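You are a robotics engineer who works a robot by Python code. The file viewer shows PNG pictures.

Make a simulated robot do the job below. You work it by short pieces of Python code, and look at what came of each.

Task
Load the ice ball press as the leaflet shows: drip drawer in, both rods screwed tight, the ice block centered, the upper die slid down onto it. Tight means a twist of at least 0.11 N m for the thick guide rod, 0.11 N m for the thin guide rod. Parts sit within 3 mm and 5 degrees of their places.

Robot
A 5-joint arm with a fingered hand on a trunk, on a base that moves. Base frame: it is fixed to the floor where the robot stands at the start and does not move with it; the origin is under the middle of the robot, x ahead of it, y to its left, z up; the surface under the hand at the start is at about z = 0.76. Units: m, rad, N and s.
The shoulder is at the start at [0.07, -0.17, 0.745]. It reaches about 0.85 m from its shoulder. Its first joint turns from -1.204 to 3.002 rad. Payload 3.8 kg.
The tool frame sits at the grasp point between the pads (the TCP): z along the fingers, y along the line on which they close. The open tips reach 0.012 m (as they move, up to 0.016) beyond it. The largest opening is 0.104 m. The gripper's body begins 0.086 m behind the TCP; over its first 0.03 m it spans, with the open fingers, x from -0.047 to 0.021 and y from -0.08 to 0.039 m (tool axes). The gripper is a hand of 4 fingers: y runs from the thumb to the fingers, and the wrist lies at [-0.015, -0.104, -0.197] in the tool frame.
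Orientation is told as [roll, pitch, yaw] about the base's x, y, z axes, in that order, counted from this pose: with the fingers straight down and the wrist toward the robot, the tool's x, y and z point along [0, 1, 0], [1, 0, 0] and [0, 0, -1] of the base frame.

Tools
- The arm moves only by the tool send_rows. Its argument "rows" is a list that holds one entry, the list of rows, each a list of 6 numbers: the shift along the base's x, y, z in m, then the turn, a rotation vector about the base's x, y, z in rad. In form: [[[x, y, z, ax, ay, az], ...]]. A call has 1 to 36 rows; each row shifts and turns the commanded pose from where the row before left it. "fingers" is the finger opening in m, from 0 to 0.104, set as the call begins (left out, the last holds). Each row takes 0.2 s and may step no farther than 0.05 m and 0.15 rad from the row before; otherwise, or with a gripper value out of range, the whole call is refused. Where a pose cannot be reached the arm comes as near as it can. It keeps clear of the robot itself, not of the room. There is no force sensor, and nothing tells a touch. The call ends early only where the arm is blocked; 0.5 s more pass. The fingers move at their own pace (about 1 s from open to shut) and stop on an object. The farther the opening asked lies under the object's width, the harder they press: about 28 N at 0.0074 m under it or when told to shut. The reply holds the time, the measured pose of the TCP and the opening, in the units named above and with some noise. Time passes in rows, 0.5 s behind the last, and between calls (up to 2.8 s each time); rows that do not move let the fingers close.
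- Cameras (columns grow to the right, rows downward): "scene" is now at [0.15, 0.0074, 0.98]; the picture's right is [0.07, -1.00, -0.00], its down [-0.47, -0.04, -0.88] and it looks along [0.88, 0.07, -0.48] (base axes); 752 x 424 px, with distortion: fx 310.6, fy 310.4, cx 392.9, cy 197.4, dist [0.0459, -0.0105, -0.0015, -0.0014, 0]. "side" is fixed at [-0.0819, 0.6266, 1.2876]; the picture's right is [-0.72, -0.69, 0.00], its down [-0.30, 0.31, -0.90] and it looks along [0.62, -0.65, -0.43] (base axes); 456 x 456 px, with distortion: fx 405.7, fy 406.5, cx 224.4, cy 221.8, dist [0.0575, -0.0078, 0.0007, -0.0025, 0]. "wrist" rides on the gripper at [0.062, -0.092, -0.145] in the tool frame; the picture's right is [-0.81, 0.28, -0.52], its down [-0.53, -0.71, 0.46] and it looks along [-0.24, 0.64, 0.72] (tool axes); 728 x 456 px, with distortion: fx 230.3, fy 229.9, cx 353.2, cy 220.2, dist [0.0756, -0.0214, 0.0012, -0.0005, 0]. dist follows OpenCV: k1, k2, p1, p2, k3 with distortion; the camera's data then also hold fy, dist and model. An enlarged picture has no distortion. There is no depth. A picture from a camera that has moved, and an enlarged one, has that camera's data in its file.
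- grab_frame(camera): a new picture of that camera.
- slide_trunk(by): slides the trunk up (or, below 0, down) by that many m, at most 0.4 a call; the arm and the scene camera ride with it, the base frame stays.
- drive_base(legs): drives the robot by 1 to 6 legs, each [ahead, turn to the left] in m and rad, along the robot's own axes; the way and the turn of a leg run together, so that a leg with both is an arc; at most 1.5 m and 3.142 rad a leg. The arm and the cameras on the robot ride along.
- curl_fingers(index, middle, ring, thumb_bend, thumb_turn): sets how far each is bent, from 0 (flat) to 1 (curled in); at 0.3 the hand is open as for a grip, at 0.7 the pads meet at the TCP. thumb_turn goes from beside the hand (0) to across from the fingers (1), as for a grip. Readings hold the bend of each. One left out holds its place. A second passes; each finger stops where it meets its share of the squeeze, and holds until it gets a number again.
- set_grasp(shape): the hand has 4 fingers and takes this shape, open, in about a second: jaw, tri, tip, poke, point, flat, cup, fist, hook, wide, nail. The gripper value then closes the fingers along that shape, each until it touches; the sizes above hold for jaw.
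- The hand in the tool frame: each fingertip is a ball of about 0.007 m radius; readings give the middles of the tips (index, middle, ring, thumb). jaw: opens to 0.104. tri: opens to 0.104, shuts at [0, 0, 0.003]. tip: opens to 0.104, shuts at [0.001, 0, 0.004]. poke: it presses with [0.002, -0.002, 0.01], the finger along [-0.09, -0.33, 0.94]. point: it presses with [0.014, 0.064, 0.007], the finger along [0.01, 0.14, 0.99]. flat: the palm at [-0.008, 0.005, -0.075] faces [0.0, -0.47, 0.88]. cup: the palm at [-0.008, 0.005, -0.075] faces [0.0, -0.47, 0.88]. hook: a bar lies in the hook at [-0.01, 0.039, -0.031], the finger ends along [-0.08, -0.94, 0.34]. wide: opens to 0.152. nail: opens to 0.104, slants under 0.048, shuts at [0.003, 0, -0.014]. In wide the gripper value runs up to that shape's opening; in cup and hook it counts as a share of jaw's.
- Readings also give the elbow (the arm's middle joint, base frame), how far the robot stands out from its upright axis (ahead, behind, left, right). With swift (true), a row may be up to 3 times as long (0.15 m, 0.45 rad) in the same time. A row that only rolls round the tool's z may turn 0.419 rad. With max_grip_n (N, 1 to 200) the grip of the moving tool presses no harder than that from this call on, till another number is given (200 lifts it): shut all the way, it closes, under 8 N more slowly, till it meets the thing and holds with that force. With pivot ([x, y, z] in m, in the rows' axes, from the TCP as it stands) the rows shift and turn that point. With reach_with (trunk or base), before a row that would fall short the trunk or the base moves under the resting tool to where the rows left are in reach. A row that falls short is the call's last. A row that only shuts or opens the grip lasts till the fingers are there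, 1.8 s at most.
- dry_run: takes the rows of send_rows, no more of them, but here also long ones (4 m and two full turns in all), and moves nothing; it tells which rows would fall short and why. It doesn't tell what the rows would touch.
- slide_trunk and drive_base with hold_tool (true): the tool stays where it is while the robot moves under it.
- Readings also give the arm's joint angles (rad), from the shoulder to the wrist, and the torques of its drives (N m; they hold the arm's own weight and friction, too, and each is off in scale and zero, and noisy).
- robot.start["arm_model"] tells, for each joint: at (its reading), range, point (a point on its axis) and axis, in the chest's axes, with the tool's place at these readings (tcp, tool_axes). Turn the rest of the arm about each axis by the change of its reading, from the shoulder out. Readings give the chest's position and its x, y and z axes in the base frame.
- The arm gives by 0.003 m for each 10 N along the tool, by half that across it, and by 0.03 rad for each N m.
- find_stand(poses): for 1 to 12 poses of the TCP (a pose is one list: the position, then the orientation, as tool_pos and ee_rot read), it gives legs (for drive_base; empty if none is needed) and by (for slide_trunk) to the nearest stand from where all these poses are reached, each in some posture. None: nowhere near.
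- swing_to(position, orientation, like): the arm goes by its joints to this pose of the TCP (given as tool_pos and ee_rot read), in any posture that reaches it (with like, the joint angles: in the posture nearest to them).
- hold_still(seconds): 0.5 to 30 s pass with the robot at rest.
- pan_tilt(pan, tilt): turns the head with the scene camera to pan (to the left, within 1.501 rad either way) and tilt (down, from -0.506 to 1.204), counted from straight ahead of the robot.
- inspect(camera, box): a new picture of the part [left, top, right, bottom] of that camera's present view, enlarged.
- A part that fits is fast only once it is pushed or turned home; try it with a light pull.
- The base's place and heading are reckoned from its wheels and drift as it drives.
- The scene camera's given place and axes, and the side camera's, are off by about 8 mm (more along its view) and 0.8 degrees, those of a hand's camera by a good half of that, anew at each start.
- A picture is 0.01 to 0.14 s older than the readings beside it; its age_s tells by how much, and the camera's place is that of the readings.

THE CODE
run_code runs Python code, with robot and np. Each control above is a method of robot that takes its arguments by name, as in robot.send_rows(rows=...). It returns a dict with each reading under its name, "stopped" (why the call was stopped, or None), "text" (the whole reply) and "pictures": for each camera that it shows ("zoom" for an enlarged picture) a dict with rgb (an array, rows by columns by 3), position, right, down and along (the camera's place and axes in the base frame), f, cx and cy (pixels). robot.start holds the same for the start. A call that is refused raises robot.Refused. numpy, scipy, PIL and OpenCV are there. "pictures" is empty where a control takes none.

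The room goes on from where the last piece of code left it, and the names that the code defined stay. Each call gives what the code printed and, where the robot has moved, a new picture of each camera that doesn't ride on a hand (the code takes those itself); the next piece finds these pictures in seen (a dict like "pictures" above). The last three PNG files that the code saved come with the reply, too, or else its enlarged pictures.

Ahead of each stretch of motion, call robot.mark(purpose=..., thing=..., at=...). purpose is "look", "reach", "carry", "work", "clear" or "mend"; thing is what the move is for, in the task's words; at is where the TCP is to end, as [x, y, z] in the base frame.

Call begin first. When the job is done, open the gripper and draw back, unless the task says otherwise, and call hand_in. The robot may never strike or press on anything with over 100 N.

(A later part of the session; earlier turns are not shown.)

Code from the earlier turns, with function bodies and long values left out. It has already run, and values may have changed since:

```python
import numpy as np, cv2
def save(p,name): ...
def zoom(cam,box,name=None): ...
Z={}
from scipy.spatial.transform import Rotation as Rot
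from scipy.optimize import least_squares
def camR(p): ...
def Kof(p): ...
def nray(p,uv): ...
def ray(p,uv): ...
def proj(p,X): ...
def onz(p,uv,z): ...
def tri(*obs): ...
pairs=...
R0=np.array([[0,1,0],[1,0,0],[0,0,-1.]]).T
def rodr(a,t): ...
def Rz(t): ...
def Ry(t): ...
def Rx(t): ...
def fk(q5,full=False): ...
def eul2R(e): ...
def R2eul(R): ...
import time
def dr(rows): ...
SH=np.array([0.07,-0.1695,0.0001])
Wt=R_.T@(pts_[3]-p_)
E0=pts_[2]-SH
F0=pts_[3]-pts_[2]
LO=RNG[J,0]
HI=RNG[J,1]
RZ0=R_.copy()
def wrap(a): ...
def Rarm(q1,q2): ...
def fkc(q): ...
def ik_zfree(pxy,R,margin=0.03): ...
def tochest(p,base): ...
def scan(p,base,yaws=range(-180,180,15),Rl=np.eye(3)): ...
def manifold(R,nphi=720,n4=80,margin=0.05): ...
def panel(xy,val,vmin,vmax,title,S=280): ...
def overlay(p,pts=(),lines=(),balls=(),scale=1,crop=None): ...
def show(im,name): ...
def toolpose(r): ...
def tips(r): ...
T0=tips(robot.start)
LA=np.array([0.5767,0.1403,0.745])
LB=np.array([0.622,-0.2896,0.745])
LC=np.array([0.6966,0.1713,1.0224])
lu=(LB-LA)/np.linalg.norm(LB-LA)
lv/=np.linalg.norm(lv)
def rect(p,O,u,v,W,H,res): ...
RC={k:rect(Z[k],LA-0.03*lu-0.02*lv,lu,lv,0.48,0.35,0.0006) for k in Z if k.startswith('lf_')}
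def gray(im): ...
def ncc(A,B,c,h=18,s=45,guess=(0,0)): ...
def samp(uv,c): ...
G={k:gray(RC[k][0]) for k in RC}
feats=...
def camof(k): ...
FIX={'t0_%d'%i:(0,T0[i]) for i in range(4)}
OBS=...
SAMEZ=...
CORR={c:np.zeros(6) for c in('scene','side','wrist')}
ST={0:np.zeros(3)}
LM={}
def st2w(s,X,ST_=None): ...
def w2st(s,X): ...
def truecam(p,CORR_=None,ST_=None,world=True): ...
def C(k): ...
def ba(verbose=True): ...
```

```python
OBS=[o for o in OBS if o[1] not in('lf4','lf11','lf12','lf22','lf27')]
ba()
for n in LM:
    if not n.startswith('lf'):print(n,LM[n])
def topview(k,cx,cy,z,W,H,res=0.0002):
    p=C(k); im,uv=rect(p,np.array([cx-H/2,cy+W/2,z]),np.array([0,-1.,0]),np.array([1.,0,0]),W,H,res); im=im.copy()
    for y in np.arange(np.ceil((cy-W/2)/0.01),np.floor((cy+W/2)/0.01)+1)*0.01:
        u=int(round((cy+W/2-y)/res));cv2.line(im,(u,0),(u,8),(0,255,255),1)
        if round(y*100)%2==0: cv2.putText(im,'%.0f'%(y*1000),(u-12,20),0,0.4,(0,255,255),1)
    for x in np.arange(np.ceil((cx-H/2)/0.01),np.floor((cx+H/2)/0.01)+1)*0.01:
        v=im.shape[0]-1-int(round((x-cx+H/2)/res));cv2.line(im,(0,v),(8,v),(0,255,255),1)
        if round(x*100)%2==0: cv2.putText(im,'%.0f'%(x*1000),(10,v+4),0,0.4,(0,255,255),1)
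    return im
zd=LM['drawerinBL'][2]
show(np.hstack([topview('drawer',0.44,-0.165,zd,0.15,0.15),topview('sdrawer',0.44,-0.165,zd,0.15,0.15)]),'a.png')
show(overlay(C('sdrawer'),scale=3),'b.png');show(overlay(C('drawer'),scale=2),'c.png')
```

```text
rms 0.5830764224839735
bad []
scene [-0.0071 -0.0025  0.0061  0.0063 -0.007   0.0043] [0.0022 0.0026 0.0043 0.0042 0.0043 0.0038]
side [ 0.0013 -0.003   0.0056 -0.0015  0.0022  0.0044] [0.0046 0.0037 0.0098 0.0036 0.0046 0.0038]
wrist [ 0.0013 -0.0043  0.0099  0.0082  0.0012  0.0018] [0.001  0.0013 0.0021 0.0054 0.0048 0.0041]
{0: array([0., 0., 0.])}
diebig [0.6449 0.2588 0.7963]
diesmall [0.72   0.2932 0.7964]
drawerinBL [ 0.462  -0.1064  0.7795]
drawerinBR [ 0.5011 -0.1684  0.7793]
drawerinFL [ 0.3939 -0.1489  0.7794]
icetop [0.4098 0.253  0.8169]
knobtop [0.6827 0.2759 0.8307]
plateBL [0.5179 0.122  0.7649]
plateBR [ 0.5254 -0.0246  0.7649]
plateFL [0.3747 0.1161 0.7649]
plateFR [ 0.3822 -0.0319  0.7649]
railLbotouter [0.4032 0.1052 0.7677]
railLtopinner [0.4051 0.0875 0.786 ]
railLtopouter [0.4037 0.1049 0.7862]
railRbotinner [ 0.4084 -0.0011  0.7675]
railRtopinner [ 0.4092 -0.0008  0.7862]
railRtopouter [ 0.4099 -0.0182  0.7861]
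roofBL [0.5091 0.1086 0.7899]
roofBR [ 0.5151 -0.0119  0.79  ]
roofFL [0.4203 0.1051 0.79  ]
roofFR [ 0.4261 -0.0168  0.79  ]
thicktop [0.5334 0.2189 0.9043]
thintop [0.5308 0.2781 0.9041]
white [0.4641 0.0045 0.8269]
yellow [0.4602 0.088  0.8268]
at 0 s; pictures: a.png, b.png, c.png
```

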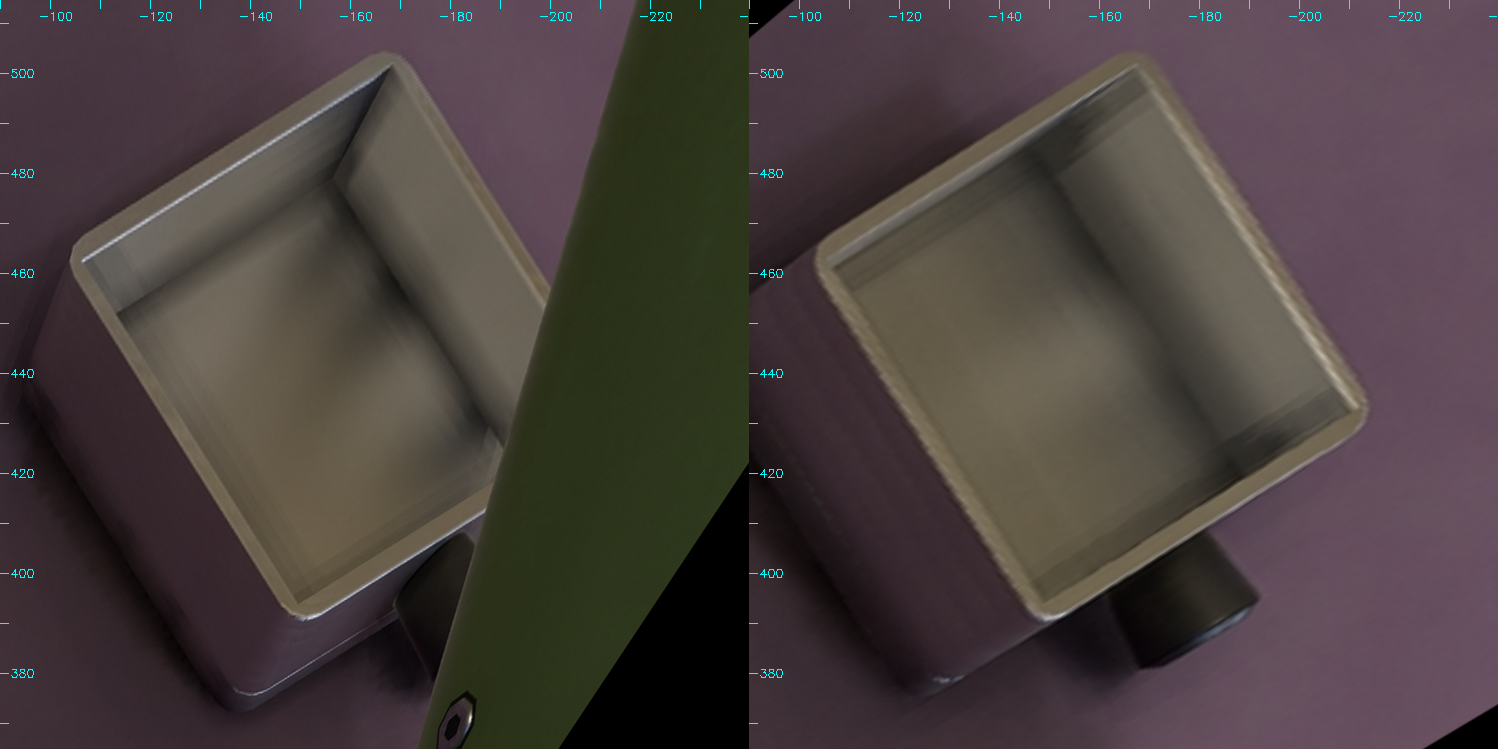

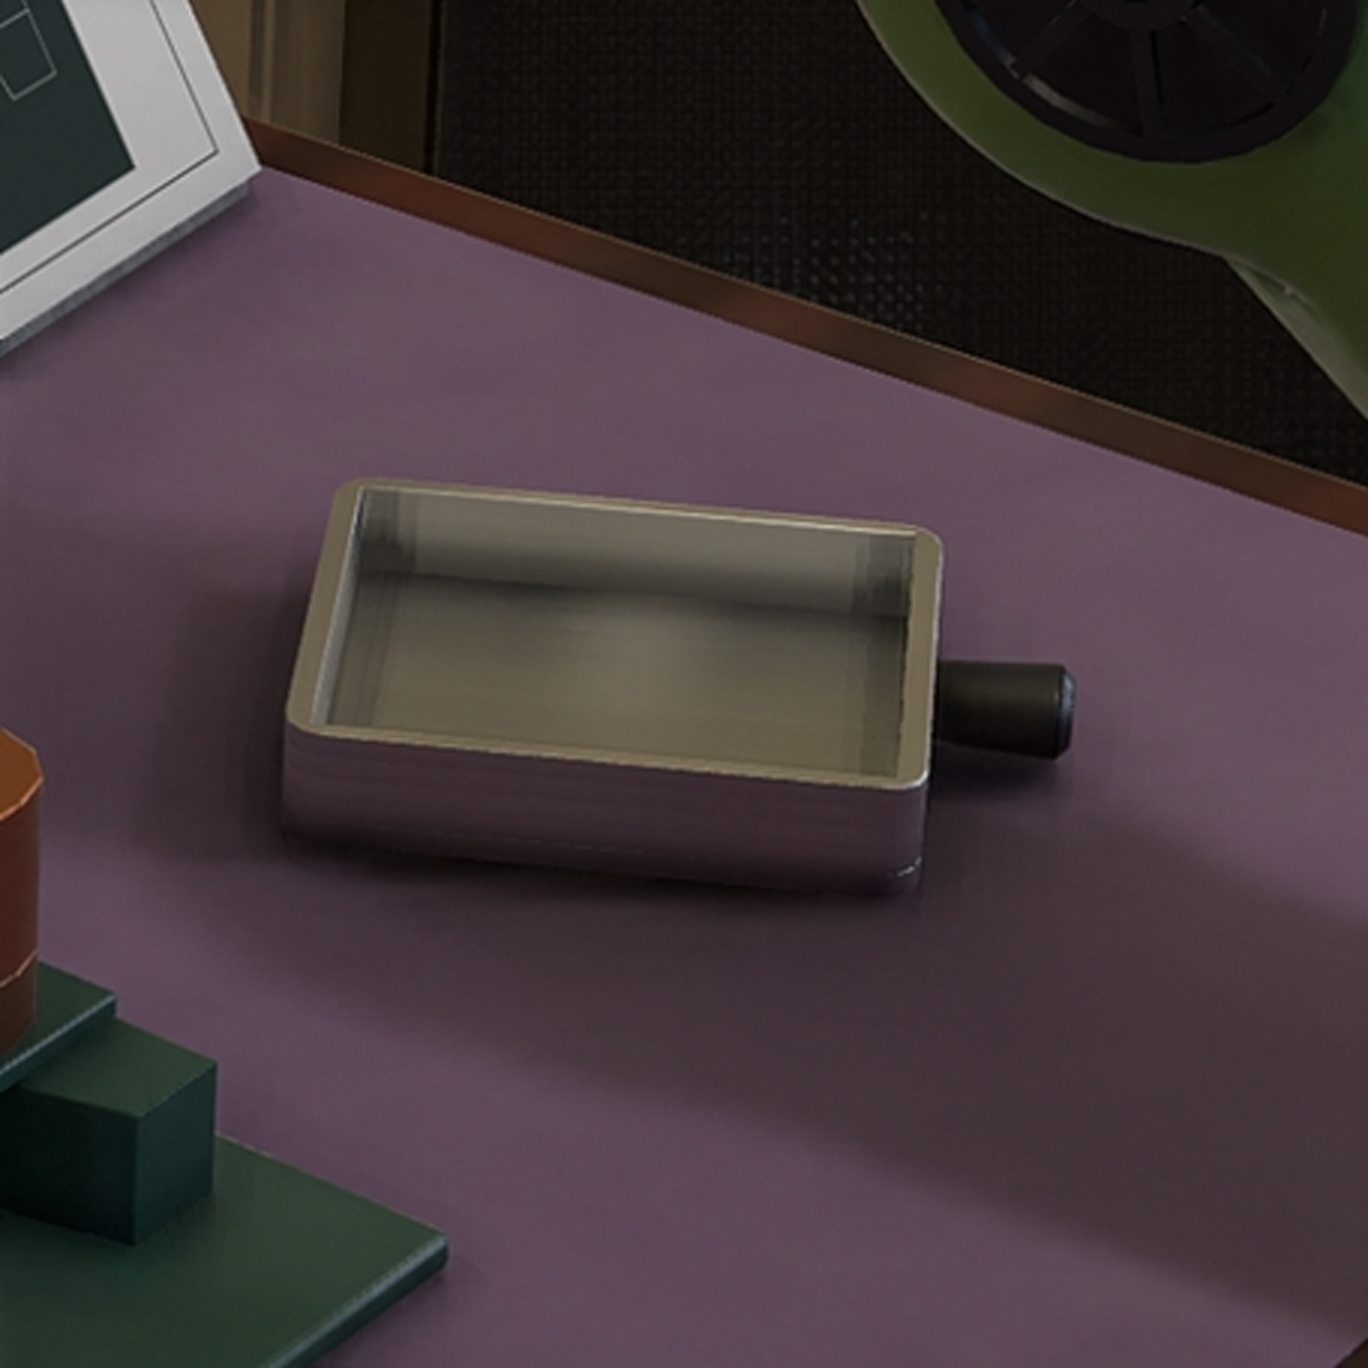

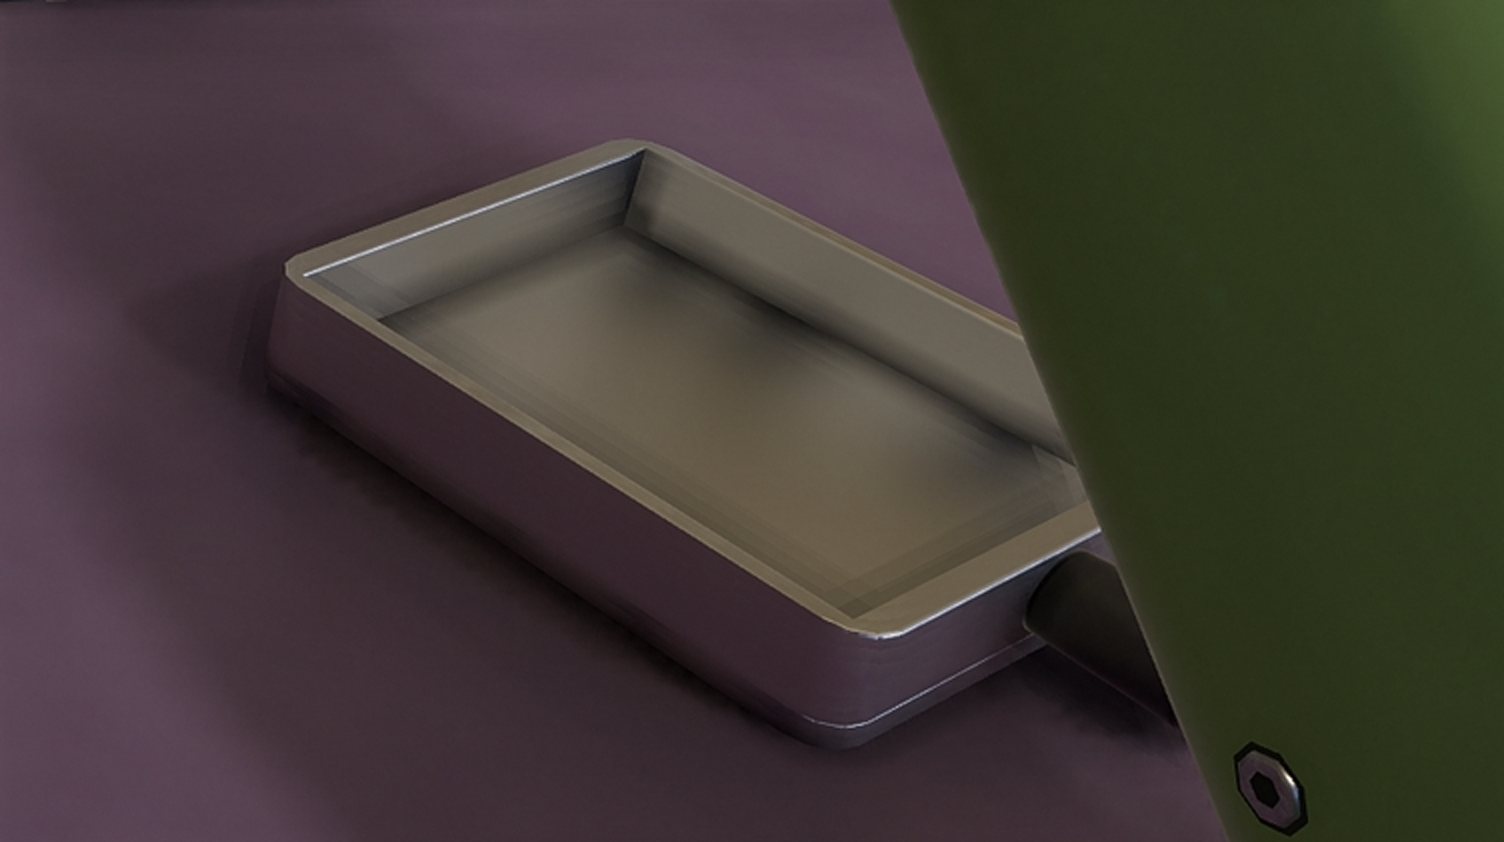

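```python
def tri_vert(k,uv,xy):
    o,d=ray(C(k),uv);t=((np.array(xy[:2])-o[:2])@d[:2])/(d[:2]@d[:2]);return o+t*d
top=onz(C('drawer'),(878/2,637/2),zd);print('drawer corner',top,tri_vert('drawer',(845/2,747/2),top))
top=onz(C('sdrawer'),(905/3,789/3),zd);print('drawer corner',top,tri_vert('sdrawer',(897/3,895/3),top))
print('slot',onz(C('press'),(276,238),0.786),onz(C('press'),(492,240),0.786))
show(overlay(C('press'),scale=2),'a.png')
PC=(LM['yellow']+LM['white'])/2;PYAW=np.radians(2.8);print(PC)
DC=(LM['drawerinBR']+LM['drawerinFL'])/2;DYAW=np.radians(32.1);print(DC)
def u2(a): return np.array([np.cos(a),np.sin(a),0])
def sols(p,Rw,th,base=(0,0)):
    return [(q,p[2]-z) for q,z in ik_zfree(tochest(p,(base[0],base[1],th)),Rz(-th)@Rw,margin=0.0)]
g=DC-0.024*u2(DYAW);g[2]=0.775
for th in range(6,30,3):
    print(th,[(q.round(2),round(z,3)) for q,z in sols(g,Rz(DYAW+np.pi/2)@R0,np.radians(th))])
for th in range(30,66,4):
    print(th)
    for s in (-0.13,-0.08,-0.05):
        g=PC+s*u2(PYAW);g[2]=0.781
        print('   ',s,[(q.round(2),round(z,3)) for q,z in sols(g,Rz(PYAW+np.pi/2)@R0,np.radians(th))])
```

```text
drawer corner [ 0.3908 -0.151   0.7795] [ 0.3903 -0.1517  0.763 ]
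drawer corner [ 0.3911 -0.1468  0.7795] [ 0.3909 -0.147   0.7625]
slot [0.4211 0.0805 0.786 ] [0.4251 0.0049 0.786 ]
[0.4621 0.0463 0.8269]
[ 0.4475 -0.1586  0.7794]
6 []
9 [(array([-0.47,  2.55,  1.88,  1.11,  0.98]), np.float64(0.904)), (array([-0.6 ,  2.53,  1.91,  0.97,  0.9 ]), np.float64(0.962))]
12 [(array([-0.21,  2.54,  1.75,  1.43,  1.16]), np.float64(0.782)), (array([-0.87,  2.44,  1.89,  0.76,  0.76]), np.float64(1.07))]
15 [(array([-0.11,  2.53,  1.64,  1.59,  1.27]), np.float64(0.722)), (array([-0.99,  2.37,  1.85,  0.68,  0.7 ]), np.float64(1.117))]
18 [(array([-0.04,  2.51,  1.53,  1.72,  1.35]), np.float64(0.677)), (array([-1.06,  2.29,  1.82,  0.64,  0.65]), np.float64(1.149))]
21 [(array([0.01, 2.5 , 1.43, 1.84, 1.42]), np.float64(0.64)), (array([-1.12,  2.22,  1.79,  0.61,  0.61]), np.float64(1.174))]
24 [(array([0.05, 2.5 , 1.33, 1.94, 1.49]), np.float64(0.609))]
27 []
30
    -0.13 []
    -0.08 [(array([-0.04,  2.54,  2.4 ,  0.43,  1.94]), np.float64(0.864)), (array([-0.36,  2.45,  2.48,  0.09,  1.72]), np.float64(0.962))]
    -0.05 [(array([-0.13,  2.53,  2.31,  0.45,  1.89]), np.float64(0.872)), (array([-0.34,  2.46,  2.37,  0.22,  1.74]), np.float64(0.945))]
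34
    -0.13 []
    -0.08 [(array([-0.7 ,  2.24,  2.47, -0.18,  1.46]), np.float64(1.061))]
    -0.05 [(array([-0.69,  2.25,  2.37, -0.07,  1.48]), np.float64(1.059))]
38
    -0.13 []
    -0.08 [(array([-0.85,  2.07,  2.43, -0.26,  1.31]), np.float64(1.11))]
    -0.05 [(array([-0.83,  2.09,  2.33, -0.16,  1.33]), np.float64(1.111))]
42
    -0.13 []
    -0.08 [(array([-0.94,  1.92,  2.38, -0.29,  1.19]), np.float64(1.145))]
    -0.05 [(array([-0.92,  1.95,  2.28, -0.19,  1.22]), np.float64(1.148))]
46
    -0.13 [(array([-1.03,  1.7 ,  2.5 , -0.48,  1.01]), np.float64(1.16))]
    -0.08 [(array([-1.  ,  1.77,  2.33, -0.3 ,  1.08]), np.float64(1.175))]
    -0.05 [(array([-0.98,  1.8 ,  2.24, -0.2 ,  1.13]), np.float64(1.179))]
50
    -0.13 [(array([-1.08,  1.54,  2.44, -0.45,  0.91]), np.float64(1.186))]
    -0.08 [(array([-1.04,  1.62,  2.28, -0.28,  0.99]), np.float64(1.202))]
    -0.05 [(array([-1.02,  1.67,  2.18, -0.19,  1.04]), np.float64(1.206))]
54
    -0.13 [(array([-1.11,  1.4 ,  2.38, -0.41,  0.81]), np.float64(1.211))]
    -0.08 [(array([-1.07,  1.49,  2.22, -0.26,  0.91]), np.float64(1.226))]
    -0.05 [(array([-1.05,  1.54,  2.13, -0.17,  0.97]), np.float64(1.23))]
58
    -0.13 [(array([-1.13,  1.26,  2.31, -0.37,  0.73]), np.float64(1.235))]
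    -0.08 [(array([-1.09,  1.36,  2.15, -0.22,  0.84]), np.float64(1.249))]
    -0.05 [(array([-1.07,  1.42,  2.06, -0.14,  0.9 ]), np.float64(1.253))]
62
    -0.13 [(array([-1.15,  1.14,  2.23, -0.31,  0.67]), np.float64(1.258))]
    -0.08 [(array([-1.11,  1.24,  2.08, -0.18,  0.78]), np.float64(1.271))]
    -0.05 [(array([-1.09,  1.3 ,  2.  , -0.1 ,  0.84]), np.float64(1.275))]
at 0 s; pictures: a.png
```

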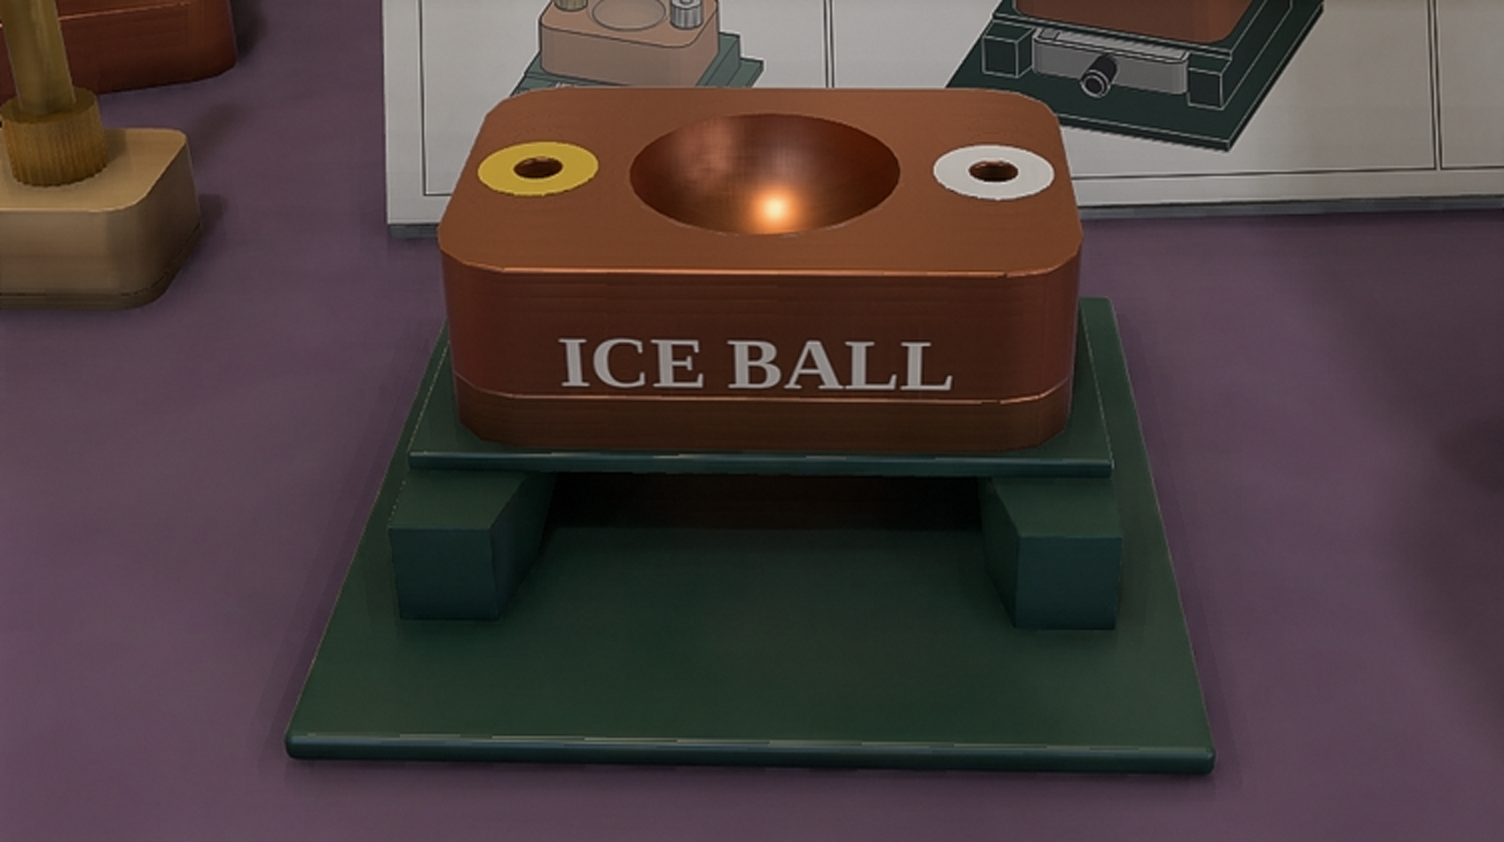

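```python
def logR(R): return Rot.from_matrix(R).as_rotvec()
def fkw(q,cp,th):
    p,R,E,W=fkc(q);Rb=Rz(th);cp=np.asarray(cp,float);return Rb@p+cp,Rb@R,Rb@E+cp,Rb@W+cp
def softik(p,R,cp,th,q0,w=(1,1,1),pt=np.zeros(3),wp=200.,mg=0.015):
    """point pt (tool frame) goes to p exactly; the orientation error is weighted about the tool's axes"""
    def f(q):
        P,Q,_,_=fkw(q,cp,th);return np.r_[(P+Q@pt-p)*wp,logR(R.T@Q)*w]
    s=least_squares(f,np.clip(q0,LO+mg+1e-4,HI-mg-1e-4),bounds=(LO+mg,HI-mg),xtol=1e-10,ftol=1e-10)
    P,Q,_,_=fkw(s.x,cp,th);return s.x,P+Q@pt-p,np.degrees(logR(R.T@Q))
Rpl=Rz(PYAW+np.pi/2)@R0
for th,cz in ((50,1.195),(54,1.219)):
    q=np.array([-1.04,1.62,2.28,-0.28,0.99])
    for s,z in ((-0.13,0.83),(-0.126,0.781),(-0.11,0.781),(-0.095,0.781),(-0.078,0.781),(-0.13,0.781),(-0.08,0.779)):
        g=PC+s*u2(PYAW);g[2]=z;q,e,a=softik(g,Rpl,(0,0,cz),np.radians(th),q);print(th,s,z,q.round(2),(e*1000).round(1),a.round(1))
print('strokes')
for r_ in (0.466,0.52):
  for az in (-32,-36,-40,-44,-48,-52):
    p=r_*u2(np.radians(az));s0_=[(q,z) for q,z in ik_zfree(p,Rz(0.8)@R0) if q[0]<-0.5]
    if not s0_: continue
    q0,z=s0_[0];p[2]=z+0.008;out={}
    for sg in (1,-1):
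        q=q0
        for y in range(45,45+sg*91,sg*15):
            q,e,a=softik(p,Rz(np.radians(y))@R0,(0,0,0),0,q,w=(1,1,0.5));out[y]=(np.hypot(*a[:2]),a[2],np.linalg.norm(e))
    print(r_,az,round(z,3),' '.join('%d:%.1f/%.0f'%(y,*out[y][:2]) for y in sorted(out)))
```

```text
50 -0.13 0.83 [-1.07  1.82  2.01  0.62  1.24] [ 0.   0.1 -0.1] [ -8.   33.1 -17.1]
50 -0.126 0.781 [-1.07  1.48  2.38 -0.35  0.86] [ 0. -0.  0.] [-3.   0.9 -0.2]
50 -0.11 0.781 [-1.06  1.57  2.37 -0.37  0.93] [ 0. -0.  0.] [-0.4  0.2 -0.1]
50 -0.095 0.781 [-1.05  1.63  2.35 -0.39  0.99] [-0.  0. -0.] [ 1.6 -0.9  0.4]
50 -0.078 0.781 [-1.04  1.68  2.34 -0.42  1.03] [-0.  0. -0.] [ 3.3 -2.7  1.2]
50 -0.13 0.781 [-1.08  1.46  2.39 -0.34  0.84] [ 0. -0.  0.] [-3.6  1.  -0.2]
50 -0.08 0.779 [-1.05  1.67  2.32 -0.38  1.02] [-0.  0. -0.] [ 2.4 -1.7  0.7]
54 -0.13 0.83 [-1.14  1.85  2.5  -0.62  1.18] [  0.    8.5 -11.9] [11.1 -0.4 -3.7]
54 -0.126 0.781 [-1.1   1.34  2.33 -0.33  0.77] [ 0. -0.  0.] [-2.7  0.3  0.1]
54 -0.11 0.781 [-1.09  1.43  2.31 -0.34  0.85] [ 0. -0.  0.] [-0.2  0.  -0. ]
54 -0.095 0.781 [-1.09  1.5   2.29 -0.36  0.92] [-0.  0. -0.] [ 2.  -0.7  0.2]
54 -0.078 0.781 [-1.08  1.57  2.28 -0.39  0.97] [-0.  0. -0.] [ 4.  -2.1  0.8]
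54 -0.13 0.781 [-1.1   1.31  2.33 -0.32  0.74] [ 0. -0.  0.] [-3.3  0.3  0.2]
54 -0.08 0.779 [-1.08  1.55  2.26 -0.35  0.96] [-0.  0. -0.] [ 3.  -1.2  0.4]
strokes
0.466 -32 -0.32 -45:24.4/-71 -30:20.7/-60 -15:17.2/-50 0:13.8/-39 15:10.5/-29 30:7.2/-19 45:3.8/-9 60:0.2/-0 75:3.7/6 90:8.1/8 105:11.0/-1 120:10.3/0 135:10.9/6
0.466 -36 -0.36 -45:25.6/-67 -30:21.9/-57 -15:18.3/-47 0:14.8/-37 15:11.5/-27 30:8.1/-18 45:4.8/-9 60:1.3/-2 75:2.3/3 90:5.3/3 105:5.6/-2 120:2.7/-3 135:2.1/4
0.466 -40 -0.393 -45:26.2/-63 -30:22.3/-53 -15:18.6/-44 0:15.1/-35 15:11.7/-26 30:8.3/-17 45:5.0/-9 60:1.6/-2 75:1.6/1 90:3.6/1 105:2.9/-2 120:1.2/2 135:3.9/14
0.466 -44 -0.421 -45:26.4/-59 -30:22.3/-51 -15:18.6/-42 0:14.9/-33 15:11.5/-24 30:8.1/-16 45:4.7/-8 60:1.4/-2 75:1.6/1 90:2.9/-0 105:3.4/6 120:5.9/17 135:8.7/28
0.466 -48 -0.444 -45:26.5/-56 -30:22.3/-48 -15:18.4/-40 0:14.6/-31 15:11.1/-23 30:7.6/-15 45:4.2/-7 60:0.9/-1 75:2.1/1 90:3.9/8 105:6.7/18 120:9.6/29 135:12.5/40
0.466 -52 -0.465 -45:26.6/-53 -30:22.3/-46 -15:18.2/-38 0:14.3/-30 15:10.7/-22 30:7.1/-14 45:3.7/-6 60:0.3/-0 75:2.7/6 90:6.0/16 105:9.1/27 120:12.2/38 135:15.1/50
0.52 -32 -0.296 -45:22.2/-66 -30:18.6/-55 -15:15.3/-44 0:12.0/-34 15:8.7/-23 30:5.4/-13 45:1.9/-4 60:1.8/3 75:5.9/8 90:10.2/8 105:11.6/-2 120:11.6/2 135:12.5/8
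0.52 -36 -0.34 -45:23.2/-62 -30:19.5/-52 -15:16.1/-42 0:12.7/-32 15:9.4/-22 30:6.1/-13 45:2.6/-5 60:1.0/1 75:4.7/5 90:7.5/2 105:6.9/-4 120:3.4/-4 135:3.2/4
0.52 -40 -0.376 -45:23.9/-59 -30:20.2/-50 -15:16.6/-40 0:13.1/-31 15:9.8/-21 30:6.4/-13 45:3.0/-5 60:0.5/1 75:3.8/3 90:5.7/1 105:4.4/-3 120:2.5/2 135:4.5/12
0.52 -44 -0.405 -45:24.4/-56 -30:20.5/-47 -15:16.9/-38 0:13.3/-30 15:9.9/-21 30:6.5/-12 45:3.1/-5 60:0.4/0 75:3.4/2 90:4.7/-0 105:4.3/3 120:6.2/14 135:8.8/24
0.52 -48 -0.43 -45:24.8/-54 -30:20.8/-46 -15:17.0/-37 0:13.3/-29 15:9.8/-20 30:6.4/-12 45:3.0/-5 60:0.5/1 75:3.4/2 90:4.6/4 105:6.7/14 120:9.4/24 135:12.3/35
0.52 -52 -0.451 -45:25.2/-52 -30:21.0/-44 -15:17.0/-36 0:13.3/-28 15:9.7/-20 30:6.2/-12 45:2.8/-5 60:0.7/1 75:3.6/3 90:5.8/12 105:8.7/22 120:11.8/33 135:14.8/44
at 0 s; pictures: none, as the robot has not moved
```

```python
def exact(p,R,base,q0,cz0=None,pt=np.zeros(3)):
    """joints and chest height for a full pose; base=(x,y,th)"""
    def f(v):
        P,Q,_,_=fkw(v[:5],(base[0],base[1],v[5]),base[2]);return np.r_[(P+Q@pt-p)*5,logR(R.T@Q)]
    if cz0 is None: cz0=p[2]-fkc(q0)[0][2]
    s=least_squares(f,np.r_[q0,cz0],method='lm',xtol=1e-12,ftol=1e-12)
    return s.x[:5],s.x[5],np.linalg.norm(s.fun)
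def margin(q): return min((q-LO).min(),(HI-q).min())
for bx,by in ((0,0),(-0.03,0),(-0.06,0),(-0.09,0),(-0.06,-0.04),(-0.03,-0.05),(-0.06,0.04)):
  for th in (30,34,38,42,46,50):
    q=np.array([-0.9,2.0,2.3,-0.2,1.2]);zs=[];mg=9;er=0
    for s in (-0.126,-0.11,-0.095,-0.078):
        g=PC+s*u2(PYAW);g[2]=0.781;q,cz,e=exact(g,Rpl,(bx,by,np.radians(th)),q);zs.append(cz);mg=min(mg,margin(q));er=max(er,e)
    if er<1e-6 and mg>0.02: print(bx,by,th,round(zs[0],3),((np.array(zs)-zs[0])*1000).round(1),'margin %.2f'%mg,q.round(2))
```

```text
0 0 46 1.161 [ 0.   6.1 10.6 14.2] margin 0.02 [-1.    1.77  2.32 -0.29  1.09]
0 0 50 1.188 [ 0.   5.9 10.3 14.1] margin 0.08 [-1.04  1.63  2.27 -0.28  1.  ]
-0.03 0 38 1.109 [0.  2.6 3.7 3.5] margin 0.03 [-0.83  2.09  2.32 -0.15  1.33]
-0.03 0 42 1.144 [0.  3.2 5.  5.7] margin 0.08 [-0.92  1.94  2.27 -0.18  1.22]
-0.03 0 46 1.173 [0.  3.5 5.7 6.9] margin 0.13 [-0.98  1.8   2.23 -0.19  1.12]
-0.03 0 50 1.2 [0.  3.5 5.9 7.4] margin 0.10 [-1.02  1.67  2.17 -0.18  1.04]
-0.06 0 30 0.978 [  0.   -8.7 -22.4 -53.9] margin 0.08 [-0.32  2.47  2.24  0.36  1.76]
-0.06 0 34 1.067 [  0.   -1.8  -5.2 -10.8] margin 0.10 [-0.68  2.26  2.26  0.04  1.48]
-0.06 0 38 1.115 [ 0.  -0.1 -1.5 -4.5] margin 0.14 [-0.82  2.11  2.22 -0.04  1.35]
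-0.06 0 42 1.151 [ 0.   0.7  0.4 -1.3] margin 0.18 [-0.9   1.97  2.18 -0.08  1.25]
-0.06 0 46 1.18 [0.  1.2 1.4 0.6] margin 0.16 [-0.96  1.83  2.13 -0.09  1.16]
-0.06 0 50 1.207 [0.  1.5 2.  1.6] margin 0.11 [-1.01  1.7   2.08 -0.08  1.08]
-0.09 0 34 1.065 [  0.   -5.1 -11.5 -21. ] margin 0.20 [-0.66  2.28  2.16  0.16  1.51]
-0.09 0 38 1.116 [  0.   -2.7  -6.4 -12.1] margin 0.24 [-0.8   2.13  2.12  0.07  1.38]
-0.09 0 42 1.153 [ 0.  -1.5 -3.9 -7.8] margin 0.23 [-0.89  1.99  2.08  0.03  1.28]
-0.09 0 46 1.183 [ 0.  -0.8 -2.4 -5.4] margin 0.17 [-0.95  1.86  2.04  0.01  1.19]
-0.09 0 50 1.21 [ 0.  -0.4 -1.5 -3.9] margin 0.13 [-0.99  1.74  1.99  0.01  1.12]
-0.06 -0.04 38 1.042 [ 0.   1.3  0.7 -2. ] margin 0.07 [-0.64  2.3   2.28  0.01  1.59]
-0.06 -0.04 42 1.097 [0.  2.1 2.8 1.9] margin 0.10 [-0.79  2.14  2.24 -0.09  1.45]
-0.06 -0.04 46 1.135 [0.  2.7 4.  4.1] margin 0.15 [-0.88  1.99  2.2  -0.13  1.33]
-0.06 -0.04 50 1.167 [0.  2.9 4.6 5.2] margin 0.19 [-0.94  1.85  2.16 -0.15  1.24]
-0.03 -0.05 50 1.144 [ 0.   6.1 10.5 13.9] margin 0.06 [-0.93  1.87  2.28 -0.26  1.26]
-0.06 0.04 30 1.09 [  0.   -4.5 -10.2 -18.5] margin 0.14 [-0.72  2.23  2.23  0.09  1.39]
-0.06 0.04 34 1.132 [  0.   -2.3  -5.6 -10.7] margin 0.19 [-0.85  2.09  2.19  0.02  1.26]
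-0.06 0.04 38 1.165 [ 0.  -1.1 -3.2 -6.6] margin 0.18 [-0.93  1.96  2.14 -0.01  1.17]
-0.06 0.04 42 1.193 [ 0.  -0.4 -1.7 -4.1] margin 0.12 [-0.99  1.83  2.09 -0.02  1.09]
-0.06 0.04 46 1.217 [ 0.   0.  -0.7 -2.5] margin 0.08 [-1.03  1.71  2.04 -0.01  1.02]
-0.06 0.04 50 1.24 [ 0.   0.3 -0.1 -1.5] margin 0.06 [-1.06  1.59  1.99  0.    0.95]
at 0 s; pictures: none, as the robot has not moved
```

```python
def zcurve(p,yaws,Rl=np.eye(3),base=(0,0,0),y0=45):
    q0,cz,e=exact(p,Rz(np.radians(y0)+base[2])@R0@Rl,base,np.array([-0.9,1.9,2.1,-0.2,1.4]));out={}
    if e>1e-6 or margin(q0)<0: return out
    for sg in (1,-1):
        q=q0
        for y in range(y0,y0+sg*120,sg*5):
            q,cz,e=exact(p,Rz(np.radians(y)+base[2])@R0@Rl,base,q)
            if e>1e-6 or margin(q)<0.02:break
            out[y]=(cz,q)
    return out
def bestspan(out,tol):
    ys=sorted(out);best=(0,0,0)
    for i in range(len(ys)):
        for j in range(i,len(ys)):
            z=[out[y][0] for y in ys[i:j+1]]
            if max(z)-min(z)>tol:break
            if ys[j]-ys[i]>best[0]:best=(ys[j]-ys[i],ys[i],round(float(np.mean(z)),3))
    return best
for beta in (-20,-10,0,10,20):
  print('beta',beta)
  for r_ in (0.43,0.466,0.50,0.54):
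    print('  ',r_,' '.join('%d:%s'%(az,bestspan(zcurve(r_*u2(np.radians(az)),None,Ry(np.radians(beta))),0.004)) for az in (-30,-35,-40,-45,-50)))
```

```text
beta -20
   0.43 -30:(0, 0, 0) -35:(0, 0, 0) -40:(30, 70, 0.4) -45:(35, 55, 0.433) -50:(15, 35, 0.47)
   0.466 -30:(0, 0, 0) -35:(20, 70, 0.352) -40:(30, 60, 0.394) -45:(30, 50, 0.43) -50:(40, 20, 0.467)
   0.5 -30:(20, 60, 0.278) -35:(25, 60, 0.34) -40:(25, 55, 0.386) -45:(30, 45, 0.424) -50:(25, 30, 0.461)
   0.54 -30:(15, 40, 0.26) -35:(25, 50, 0.322) -40:(20, 50, 0.372) -45:(25, 40, 0.413) -50:(25, 30, 0.452)
beta -10
   0.43 -30:(0, 0, 0) -35:(25, 60, 0.357) -40:(35, 55, 0.398) -45:(40, 45, 0.431) -50:(45, 15, 0.462)
   0.466 -30:(25, 45, 0.292) -35:(25, 50, 0.349) -40:(35, 45, 0.392) -45:(30, 40, 0.428) -50:(35, 20, 0.461)
   0.5 -30:(25, 30, 0.283) -35:(25, 40, 0.339) -40:(30, 40, 0.384) -45:(25, 35, 0.423) -50:(30, 20, 0.457)
   0.54 -30:(5, 35, 0.272) -35:(30, 20, 0.327) -40:(25, 30, 0.372) -45:(30, 25, 0.412) -50:(25, 20, 0.448)
beta 0
   0.43 -30:(25, 35, 0.304) -35:(25, 40, 0.356) -40:(30, 35, 0.396) -45:(35, 25, 0.43) -50:(50, -10, 0.463)
   0.466 -30:(40, 10, 0.297) -35:(25, 30, 0.35) -40:(30, 25, 0.392) -45:(30, 20, 0.428) -50:(30, 5, 0.461)
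   0.5 -30:(10, 20, 0.293) -35:(30, 15, 0.342) -40:(25, 20, 0.385) -45:(25, 15, 0.422) -50:(25, 5, 0.457)
   0.54 -30:(0, 0, 0) -35:(10, 10, 0.335) -40:(45, -10, 0.374) -45:(30, 5, 0.412) -50:(25, 0, 0.448)
beta 10
   0.43 -30:(20, 20, 0.31) -35:(20, 20, 0.359) -40:(25, 15, 0.398) -45:(30, 0, 0.433) -50:(5, -10, 0.476)
   0.466 -30:(40, -10, 0.302) -35:(25, 10, 0.352) -40:(20, 10, 0.394) -45:(25, 0, 0.43) -50:(30, -25, 0.469)
   0.5 -30:(10, 0, 0.299) -35:(25, 0, 0.344) -40:(25, 0, 0.386) -45:(25, -5, 0.424) -50:(25, -20, 0.461)
   0.54 -30:(0, 0, 0) -35:(15, -10, 0.337) -40:(25, -10, 0.375) -45:(20, -10, 0.414) -50:(25, -20, 0.45)
beta 20
   0.43 -30:(15, 10, 0.315) -35:(20, 5, 0.362) -40:(20, -5, 0.403) -45:(10, -15, 0.446) -50:(5, 45, 0.432)
   0.466 -30:(15, 0, 0.305) -35:(15, 0, 0.355) -40:(20, -10, 0.397) -45:(35, -35, 0.438) -50:(5, 50, 0.417)
   0.5 -30:(30, -25, 0.295) -35:(20, -10, 0.344) -40:(15, -10, 0.389) -45:(20, -25, 0.43) -50:(5, -25, 0.477)
   0.54 -30:(0, 0, 0) -35:(30, -30, 0.331) -40:(20, -20, 0.375) -45:(20, -25, 0.417) -50:(20, -40, 0.462)
at 0 s; pictures: none, as the robot has not moved
```

```python
def bR(axis,t):
    a=np.array(axis,float);K=np.array([[0,-a[2],a[1]],[a[2],0,-a[0]],[-a[1],a[0],0]])
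    return np.eye(3)+np.sin(t)[:,None,None]*K+(1-np.cos(t))[:,None,None]*(K@K)
def bfk(q,pt=np.zeros(3)):
    R1=bR([0,-1,0],q[:,0]);R2=R1@bR([-1,0,0],q[:,1]);E=SH+R2@E0;R3=R2@bR([0,-1,0],q[:,2]);W=E+R3@F0
    R4=R3@bR([0,-1,0],q[:,3]);R=R4@bR([0,0,-1],q[:,4])@RZ0;P=W+R@(pt-Wt)
    n=len(q);ax=np.stack([np.tile([0,-1.,0],(n,1)),-R1[:,:,0],-R2[:,:,1],-R2[:,:,1],-R4[:,:,2]],1)
    o=np.stack([np.tile(SH,(n,1)),np.tile(SH,(n,1)),E,W,W],1)
    Jv=np.cross(ax,P[:,None]-o)
    return P,R,np.concatenate([Jv,ax],2).transpose(0,2,1),E,W
def sweep(q0,tz=0.0025,tb=5,tg=3,step=5,maxa=180,pt=np.zeros(3)):
    P0,Rr,_,_,_=bfk(q0,pt);span=np.zeros((len(q0),2))
    for si,sg in enumerate((1,-1)):
        q=q0.copy();idx=np.arange(len(q0))
        for k in range(1,maxa//step+1):
            Rt=Rz(np.radians(sg*k*step))@Rr[idx]
            c=Rt[:,:,1].copy();c[:,2]=0;c/=np.linalg.norm(c,axis=1)[:,None];d=np.cross([0,0,1.],c)
            Wm=np.zeros((len(idx),6,6));Wm[:,0,0]=Wm[:,1,1]=1/0.0005;Wm[:,2,2]=1/tz
            Wm[:,3,3:]=c/np.radians(tb);Wm[:,4,3:]=d/np.radians(tg);Wm[:,5,5]=1/np.radians(0.5)
            for it in range(4):
                P,R,Jm,_,_=bfk(q,pt);e=np.c_[P0[idx]-P,Rot.from_matrix(Rt@R.transpose(0,2,1)).as_rotvec()]
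                A=Wm@Jm;b=(Wm@e[...,None])
                dq=np.linalg.solve(A.transpose(0,2,1)@A+1e-3*np.eye(5),A.transpose(0,2,1)@b)[...,0]
                if it<3:q=q+np.clip(dq,-0.3,0.3)
            ok=(np.linalg.norm(b[...,0],axis=1)<1.0)&np.all(q>LO+0.02,1)&np.all(q<HI-0.02,1)
            idx=idx[ok];q=q[ok];span[idx,si]=k*step
            if not len(idx):break
    return span
rng=np.random.default_rng(0)
qs=rng.uniform(LO,HI,(1500000,5));P,R,_,E,W=bfk(qs);up=R[:,2,:]
gam=np.degrees(np.arcsin(-up[:,1]));bet=np.degrees(np.arctan2(up[:,0],-up[:,2]));rr=np.hypot(P[:,0],P[:,1])
ok=(gam>-15)&(gam<22)&(abs(bet)<95)&(P[:,2]>-0.58)&(P[:,2]<0.35)&(rr>0.42)&(P[:,0]>0)&(E[:,2]>P[:,2]-0.03)
qs,P,gam,bet,rr=qs[ok],P[ok],gam[ok],bet[ok],rr[ok];print(len(qs))
t=time.time();sp=sweep(qs);print(time.time()-t);tot=sp.sum(1)
for lo,hi in ((-15,-5),(-5,5),(5,12),(12,22)):
    print('gamma',lo,hi);m=np.where((gam>lo)&(gam<hi))[0]
    for i in m[np.argsort(-tot[m])[:8]]: print('  ',sp[i],'g %.0f b %.0f'%(gam[i],bet[i]),P[i].round(2),qs[i].round(2))
```

```text
87914
13.742762565612793
gamma -15 -5
   [115.  55.] g -8 b -6 [ 0.33 -0.58 -0.49] [ 0.06  0.74  1.31 -1.71  1.76]
   [155.  10.] g -9 b 1 [ 0.33 -0.57 -0.5 ] [ 0.54  0.64  0.6  -1.86  2.36]
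   [145.  15.] g -7 b -11 [ 0.29 -0.59 -0.53] [ 0.39  0.67  0.66 -1.7   1.93]
   [ 35. 125.] g -9 b -3 [ 0.33 -0.57 -0.51] [-0.55  1.    1.58 -0.7   1.46]
   [ 10. 145.] g -8 b -7 [ 0.32 -0.6  -0.5 ] [-0.69  1.15  1.37 -0.09  1.23]
   [ 10. 140.] g -6 b -10 [ 0.27 -0.62 -0.54] [-0.67  1.07  1.23 -0.01  1.12]
   [100.  50.] g -5 b -9 [ 0.27 -0.58 -0.57] [-0.03  0.67  1.14 -1.46  1.78]
   [ 20. 130.] g -6 b -6 [ 0.33 -0.54 -0.5 ] [-0.75  1.19  1.61 -0.32  1.3 ]
gamma -5 5
   [ 75. 100.] g 4 b -30 [ 0.34 -0.54 -0.49] [-0.17  0.76  1.61 -1.38  0.75]
   [ 20. 150.] g -2 b -22 [ 0.31 -0.58 -0.52] [-0.69  1.1   1.49 -0.27  0.84]
   [ 10. 155.] g -3 b -26 [ 0.3  -0.58 -0.53] [-0.68  1.05  1.36  0.05  0.54]
   [ 10. 145.] g 5 b -26 [ 0.3  -0.46 -0.5 ] [-0.95  1.31  1.73  0.05  0.3 ]
   [ 10. 145.] g 2 b -32 [ 0.32 -0.55 -0.47] [-0.7   1.18  1.81 -0.78  0.85]
   [75. 80.] g 2 b -27 [ 0.3  -0.54 -0.52] [-0.41  0.84  1.69 -1.16  0.89]
   [75. 75.] g 3 b -32 [ 0.31 -0.57 -0.49] [-0.08  0.76  1.47 -1.58  0.95]
   [140.  10.] g 1 b -23 [ 0.31 -0.5  -0.5 ] [ 0.03  0.63  1.47 -1.9   1.44]
gamma 5 12
   [ 10. 150.] g 10 b -35 [ 0.29 -0.52 -0.52] [-0.88  1.18  1.56  0.09  0.07]
   [125.  30.] g 7 b -37 [ 0.32 -0.56 -0.47] [ 0.46  0.69  0.81 -1.9   1.19]
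   [ 45. 105.] g 10 b -31 [ 0.28 -0.46 -0.52] [-0.75  0.97  1.91 -0.69  0.38]
   [  5. 145.] g 6 b -26 [ 0.31 -0.46 -0.48] [-0.98  1.42  1.7   0.16  0.29]
   [115.  35.] g 11 b -34 [ 0.3  -0.52 -0.55] [ 0.15  0.6   1.1  -1.69  1.08]
   [100.  45.] g 10 b -32 [ 0.3  -0.5  -0.51] [-0.21  0.7   1.7  -1.53  0.75]
   [55. 90.] g 6 b -5 [ 0.23 -0.36 -0.5 ] [-0.9   0.94  2.18 -0.9   1.16]
   [ 20. 125.] g 7 b -32 [ 0.29 -0.54 -0.52] [-0.75  1.07  1.63 -0.29  0.38]
gamma 12 22
   [90. 85.] g 20 b -42 [ 0.32 -0.51 -0.49] [-0.24  0.72  1.76 -1.4   0.17]
   [ 20. 155.] g 15 b -42 [ 0.33 -0.55 -0.48] [-0.74  1.19  1.75 -0.5   0.27]
   [135.  40.] g 21 b -5 [ 0.07 -0.81 -0.15] [ 1.33  1.56  0.27 -1.67  0.71]
   [ 10. 160.] g 19 b -47 [ 0.33 -0.56 -0.49] [-0.8   1.2   1.54  0.02 -0.19]
   [110.  60.] g 22 b -43 [ 0.31 -0.54 -0.51] [ 0.03  0.67  1.35 -1.6   0.44]
   [145.  20.] g 18 b -45 [ 0.26 -0.56 -0.56] [ 0.28  0.63  0.75 -1.59  0.84]
   [115.  50.] g 13 b -39 [ 0.32 -0.56 -0.48] [ 0.22  0.7   1.18 -1.79  0.81]
   [135.  30.] g 15 b -42 [ 0.33 -0.52 -0.46] [ 0.45  0.65  0.91 -1.98  1.  ]
at 0 s; pictures: none, as the robot has not moved
```

```python
def Rg(beta,gam=0):
    """tool orientation at yaw 0 for a rod that leans by beta about the closing line and gam toward the thumb"""
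    b,g=np.radians(beta),np.radians(gam);upt=np.array([np.sin(b)*np.cos(g),-np.sin(g),-np.cos(b)*np.cos(g)])
    y=np.array([0,1.,0]);y=y-upt*(y@upt);y/=np.linalg.norm(y)
    return np.array([y,np.cross(upt,y),upt])
def strokefit(Pt,G,yaws,q,tz=0.0025,tb=5,tg=3,pt=np.zeros(3),its=12,lead=0.0):
    Rt=bR([0,0,1],yaws)@G;c=np.c_[np.cos(yaws),np.sin(yaws),0*yaws];d=np.cross([0,0,1.],c)
    Wm=np.zeros((len(yaws),6,6));Wm[:,0,0]=Wm[:,1,1]=1/0.0003;Wm[:,2,2]=1/tz
    Wm[:,3,3:]=c/np.radians(tb);Wm[:,4,3:]=d/np.radians(tg);Wm[:,5,5]=1/np.radians(0.5)
    Pz=Pt+np.outer(yaws-yaws[0],[0,0,lead/2/np.pi])
    for it in range(its):
        P,R,Jm,_,_=bfk(q,pt);e=np.c_[Pz-P,Rot.from_matrix(Rt@R.transpose(0,2,1)).as_rotvec()]
        A=Wm@Jm;b=Wm@e[...,None]
        if it<its-1:q=q+np.clip(np.linalg.solve(A.transpose(0,2,1)@A+1e-3*np.eye(5),A.transpose(0,2,1)@b)[...,0],-0.25,0.25)
    return q,b[...,0]
def qinit(yaws):
    y=np.degrees(yaws);ky=[-130,-90,-45,0,45];kq=np.array([[0.5,0.64,0.6,-1.86,2.36],[0.06,0.74,1.3,-1.7,1.76],[-0.55,1.0,1.58,-0.7,1.46],[-0.7,1.15,1.4,-0.1,1.2],[-0.95,1.5,1.3,0.3,1.0]])
    return np.stack([np.interp(y,ky,kq[:,i]) for i in range(5)],1)
def optspot(beta,gam,span,x0=(0.32,-0.56,-0.5,0.3)):
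    def f(v):
        yaws=v[3]-np.radians(np.linspace(0,span,19));q,b=strokefit(v[:3],Rg(beta,gam),yaws,qinit(yaws),its=20)
        n=np.linalg.norm(b,axis=1);f.out=(q,b)
        return np.r_[n**2,20*np.maximum(0,LO+0.06-q).ravel(),20*np.maximum(0,q-HI+0.06).ravel(),50*max(0,-0.57-v[2])]
    s=least_squares(f,x0,x_scale=[.01,.01,.01,.1],diff_step=1e-4,max_nfev=60);f(s.x);return s.x,*f.out
for beta,gam in ((0,0),(-10,0),(-20,0),(-28,0),(0,-5),(-10,-4)):
    for span in (90,120,150):
        v,q,b=optspot(beta,gam,span)
        print(beta,gam,span,v[:3].round(3),'yaw0 %.0f'%np.degrees(v[3]),'max dz %.1f mm, b %.1f, g %.1f'%(abs(b[:,2]).max()*2.5,abs(b[:,3]).max()*5,abs(b[:,4]).max()*3),q[0].round(1),q[-1].round(1))
```

```text
0 0 90 [ 0.354 -0.541 -0.57 ] yaw0 -77 max dz 0.1 mm, b 1.4, g 1.3 [-0.1  0.7  1.4 -1.1  1.5] [ 0.7  0.6  0.2 -1.5  2.4]
0 0 120 [ 0.285 -0.435 -0.503] yaw0 5 max dz 0.1 mm, b 0.3, g 0.6 [-0.9  1.3  1.8 -0.2  1.2] [-0.2  0.6  1.8 -1.9  2.1]
0 0 150 [ 0.278 -0.431 -0.5  ] yaw0 25 max dz 0.8 mm, b 4.2, g 2.2 [-1.   1.3  1.7  0.   0.9] [-0.2  0.6  1.8 -2.   2.2]
-10 0 90 [ 0.281 -0.463 -0.519] yaw0 3 max dz 0.0 mm, b 0.1, g 0.2 [-0.9  1.1  1.8 -0.3  1. ] [-0.3  0.7  1.8 -1.7  1.6]
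-10 0 120 [ 0.288 -0.449 -0.505] yaw0 19 max dz 0.1 mm, b 0.5, g 0.6 [-0.9  1.2  1.8 -0.1  0.9] [-0.2  0.6  1.8 -1.9  1.7]
-10 0 150 [ 0.288 -0.44  -0.496] yaw0 41 max dz 0.7 mm, b 4.3, g 2.0 [-1.   1.3  1.7  0.1  0.6] [-0.1  0.6  1.8 -2.   1.8]
-20 0 90 [ 0.293 -0.523 -0.528] yaw0 7 max dz 0.0 mm, b 0.2, g 0.1 [-0.8  1.1  1.6 -0.3  0.8] [-0.2  0.7  1.5 -1.6  1.4]
-20 0 120 [ 0.302 -0.505 -0.511] yaw0 23 max dz 0.1 mm, b 0.6, g 0.5 [-0.8  1.2  1.6 -0.1  0.7] [-0.   0.6  1.5 -1.8  1.5]
-20 0 150 [ 0.31  -0.495 -0.497] yaw0 41 max dz 0.4 mm, b 3.6, g 1.5 [-0.9  1.3  1.6  0.2  0.5] [ 0.1  0.6  1.4 -2.   1.6]
-28 0 90 [ 0.277 -0.627 -0.548] yaw0 4 max dz 0.0 mm, b 0.6, g 0.3 [-0.6  1.   1.3 -0.1  0.6] [ 0.1  0.7  1.  -1.4  1.2]
-28 0 120 [ 0.289 -0.609 -0.532] yaw0 15 max dz 0.0 mm, b 1.0, g 0.5 [-0.7  1.1  1.3  0.   0.5] [ 0.3  0.7  0.8 -1.6  1.3]
-28 0 150 [ 0.303 -0.586 -0.517] yaw0 24 max dz 0.1 mm, b 1.4, g 0.8 [-0.7  1.1  1.4  0.1  0.5] [ 0.5  0.7  0.6 -1.7  1.5]
0 -5 90 [ 0.302 -0.589 -0.57 ] yaw0 -67 max dz 0.0 mm, b 0.3, g 0.6 [-0.4  0.8  1.4 -0.8  1.5] [ 0.5  0.6  0.4 -1.5  2.3]
0 -5 120 [ 0.314 -0.511 -0.508] yaw0 -9 max dz 0.1 mm, b 0.3, g 0.7 [-0.8  1.2  1.6 -0.1  1.3] [ 0.   0.6  1.5 -1.9  2.1]
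0 -5 150 [ 0.31  -0.504 -0.503] yaw0 9 max dz 0.5 mm, b 4.1, g 2.6 [-0.8  1.2  1.5  0.1  1. ] [ 0.1  0.6  1.4 -2.   2.3]
-10 -4 90 [ 0.3   -0.531 -0.528] yaw0 -10 max dz 0.0 mm, b 0.1, g 0.2 [-0.7  1.1  1.6 -0.3  1.1] [-0.1  0.7  1.5 -1.6  1.7]
-10 -4 120 [ 0.31  -0.512 -0.51 ] yaw0 6 max dz 0.1 mm, b 0.6, g 0.7 [-0.8  1.2  1.6 -0.1  1. ] [-0.   0.6  1.5 -1.9  1.8]
-10 -4 150 [ 0.313 -0.505 -0.498] yaw0 25 max dz 0.5 mm, b 4.1, g 2.2 [-0.8  1.2  1.5  0.1  0.8] [ 0.1  0.6  1.4 -2.   1.9]
at 0 s; pictures: none, as the robot has not moved
```

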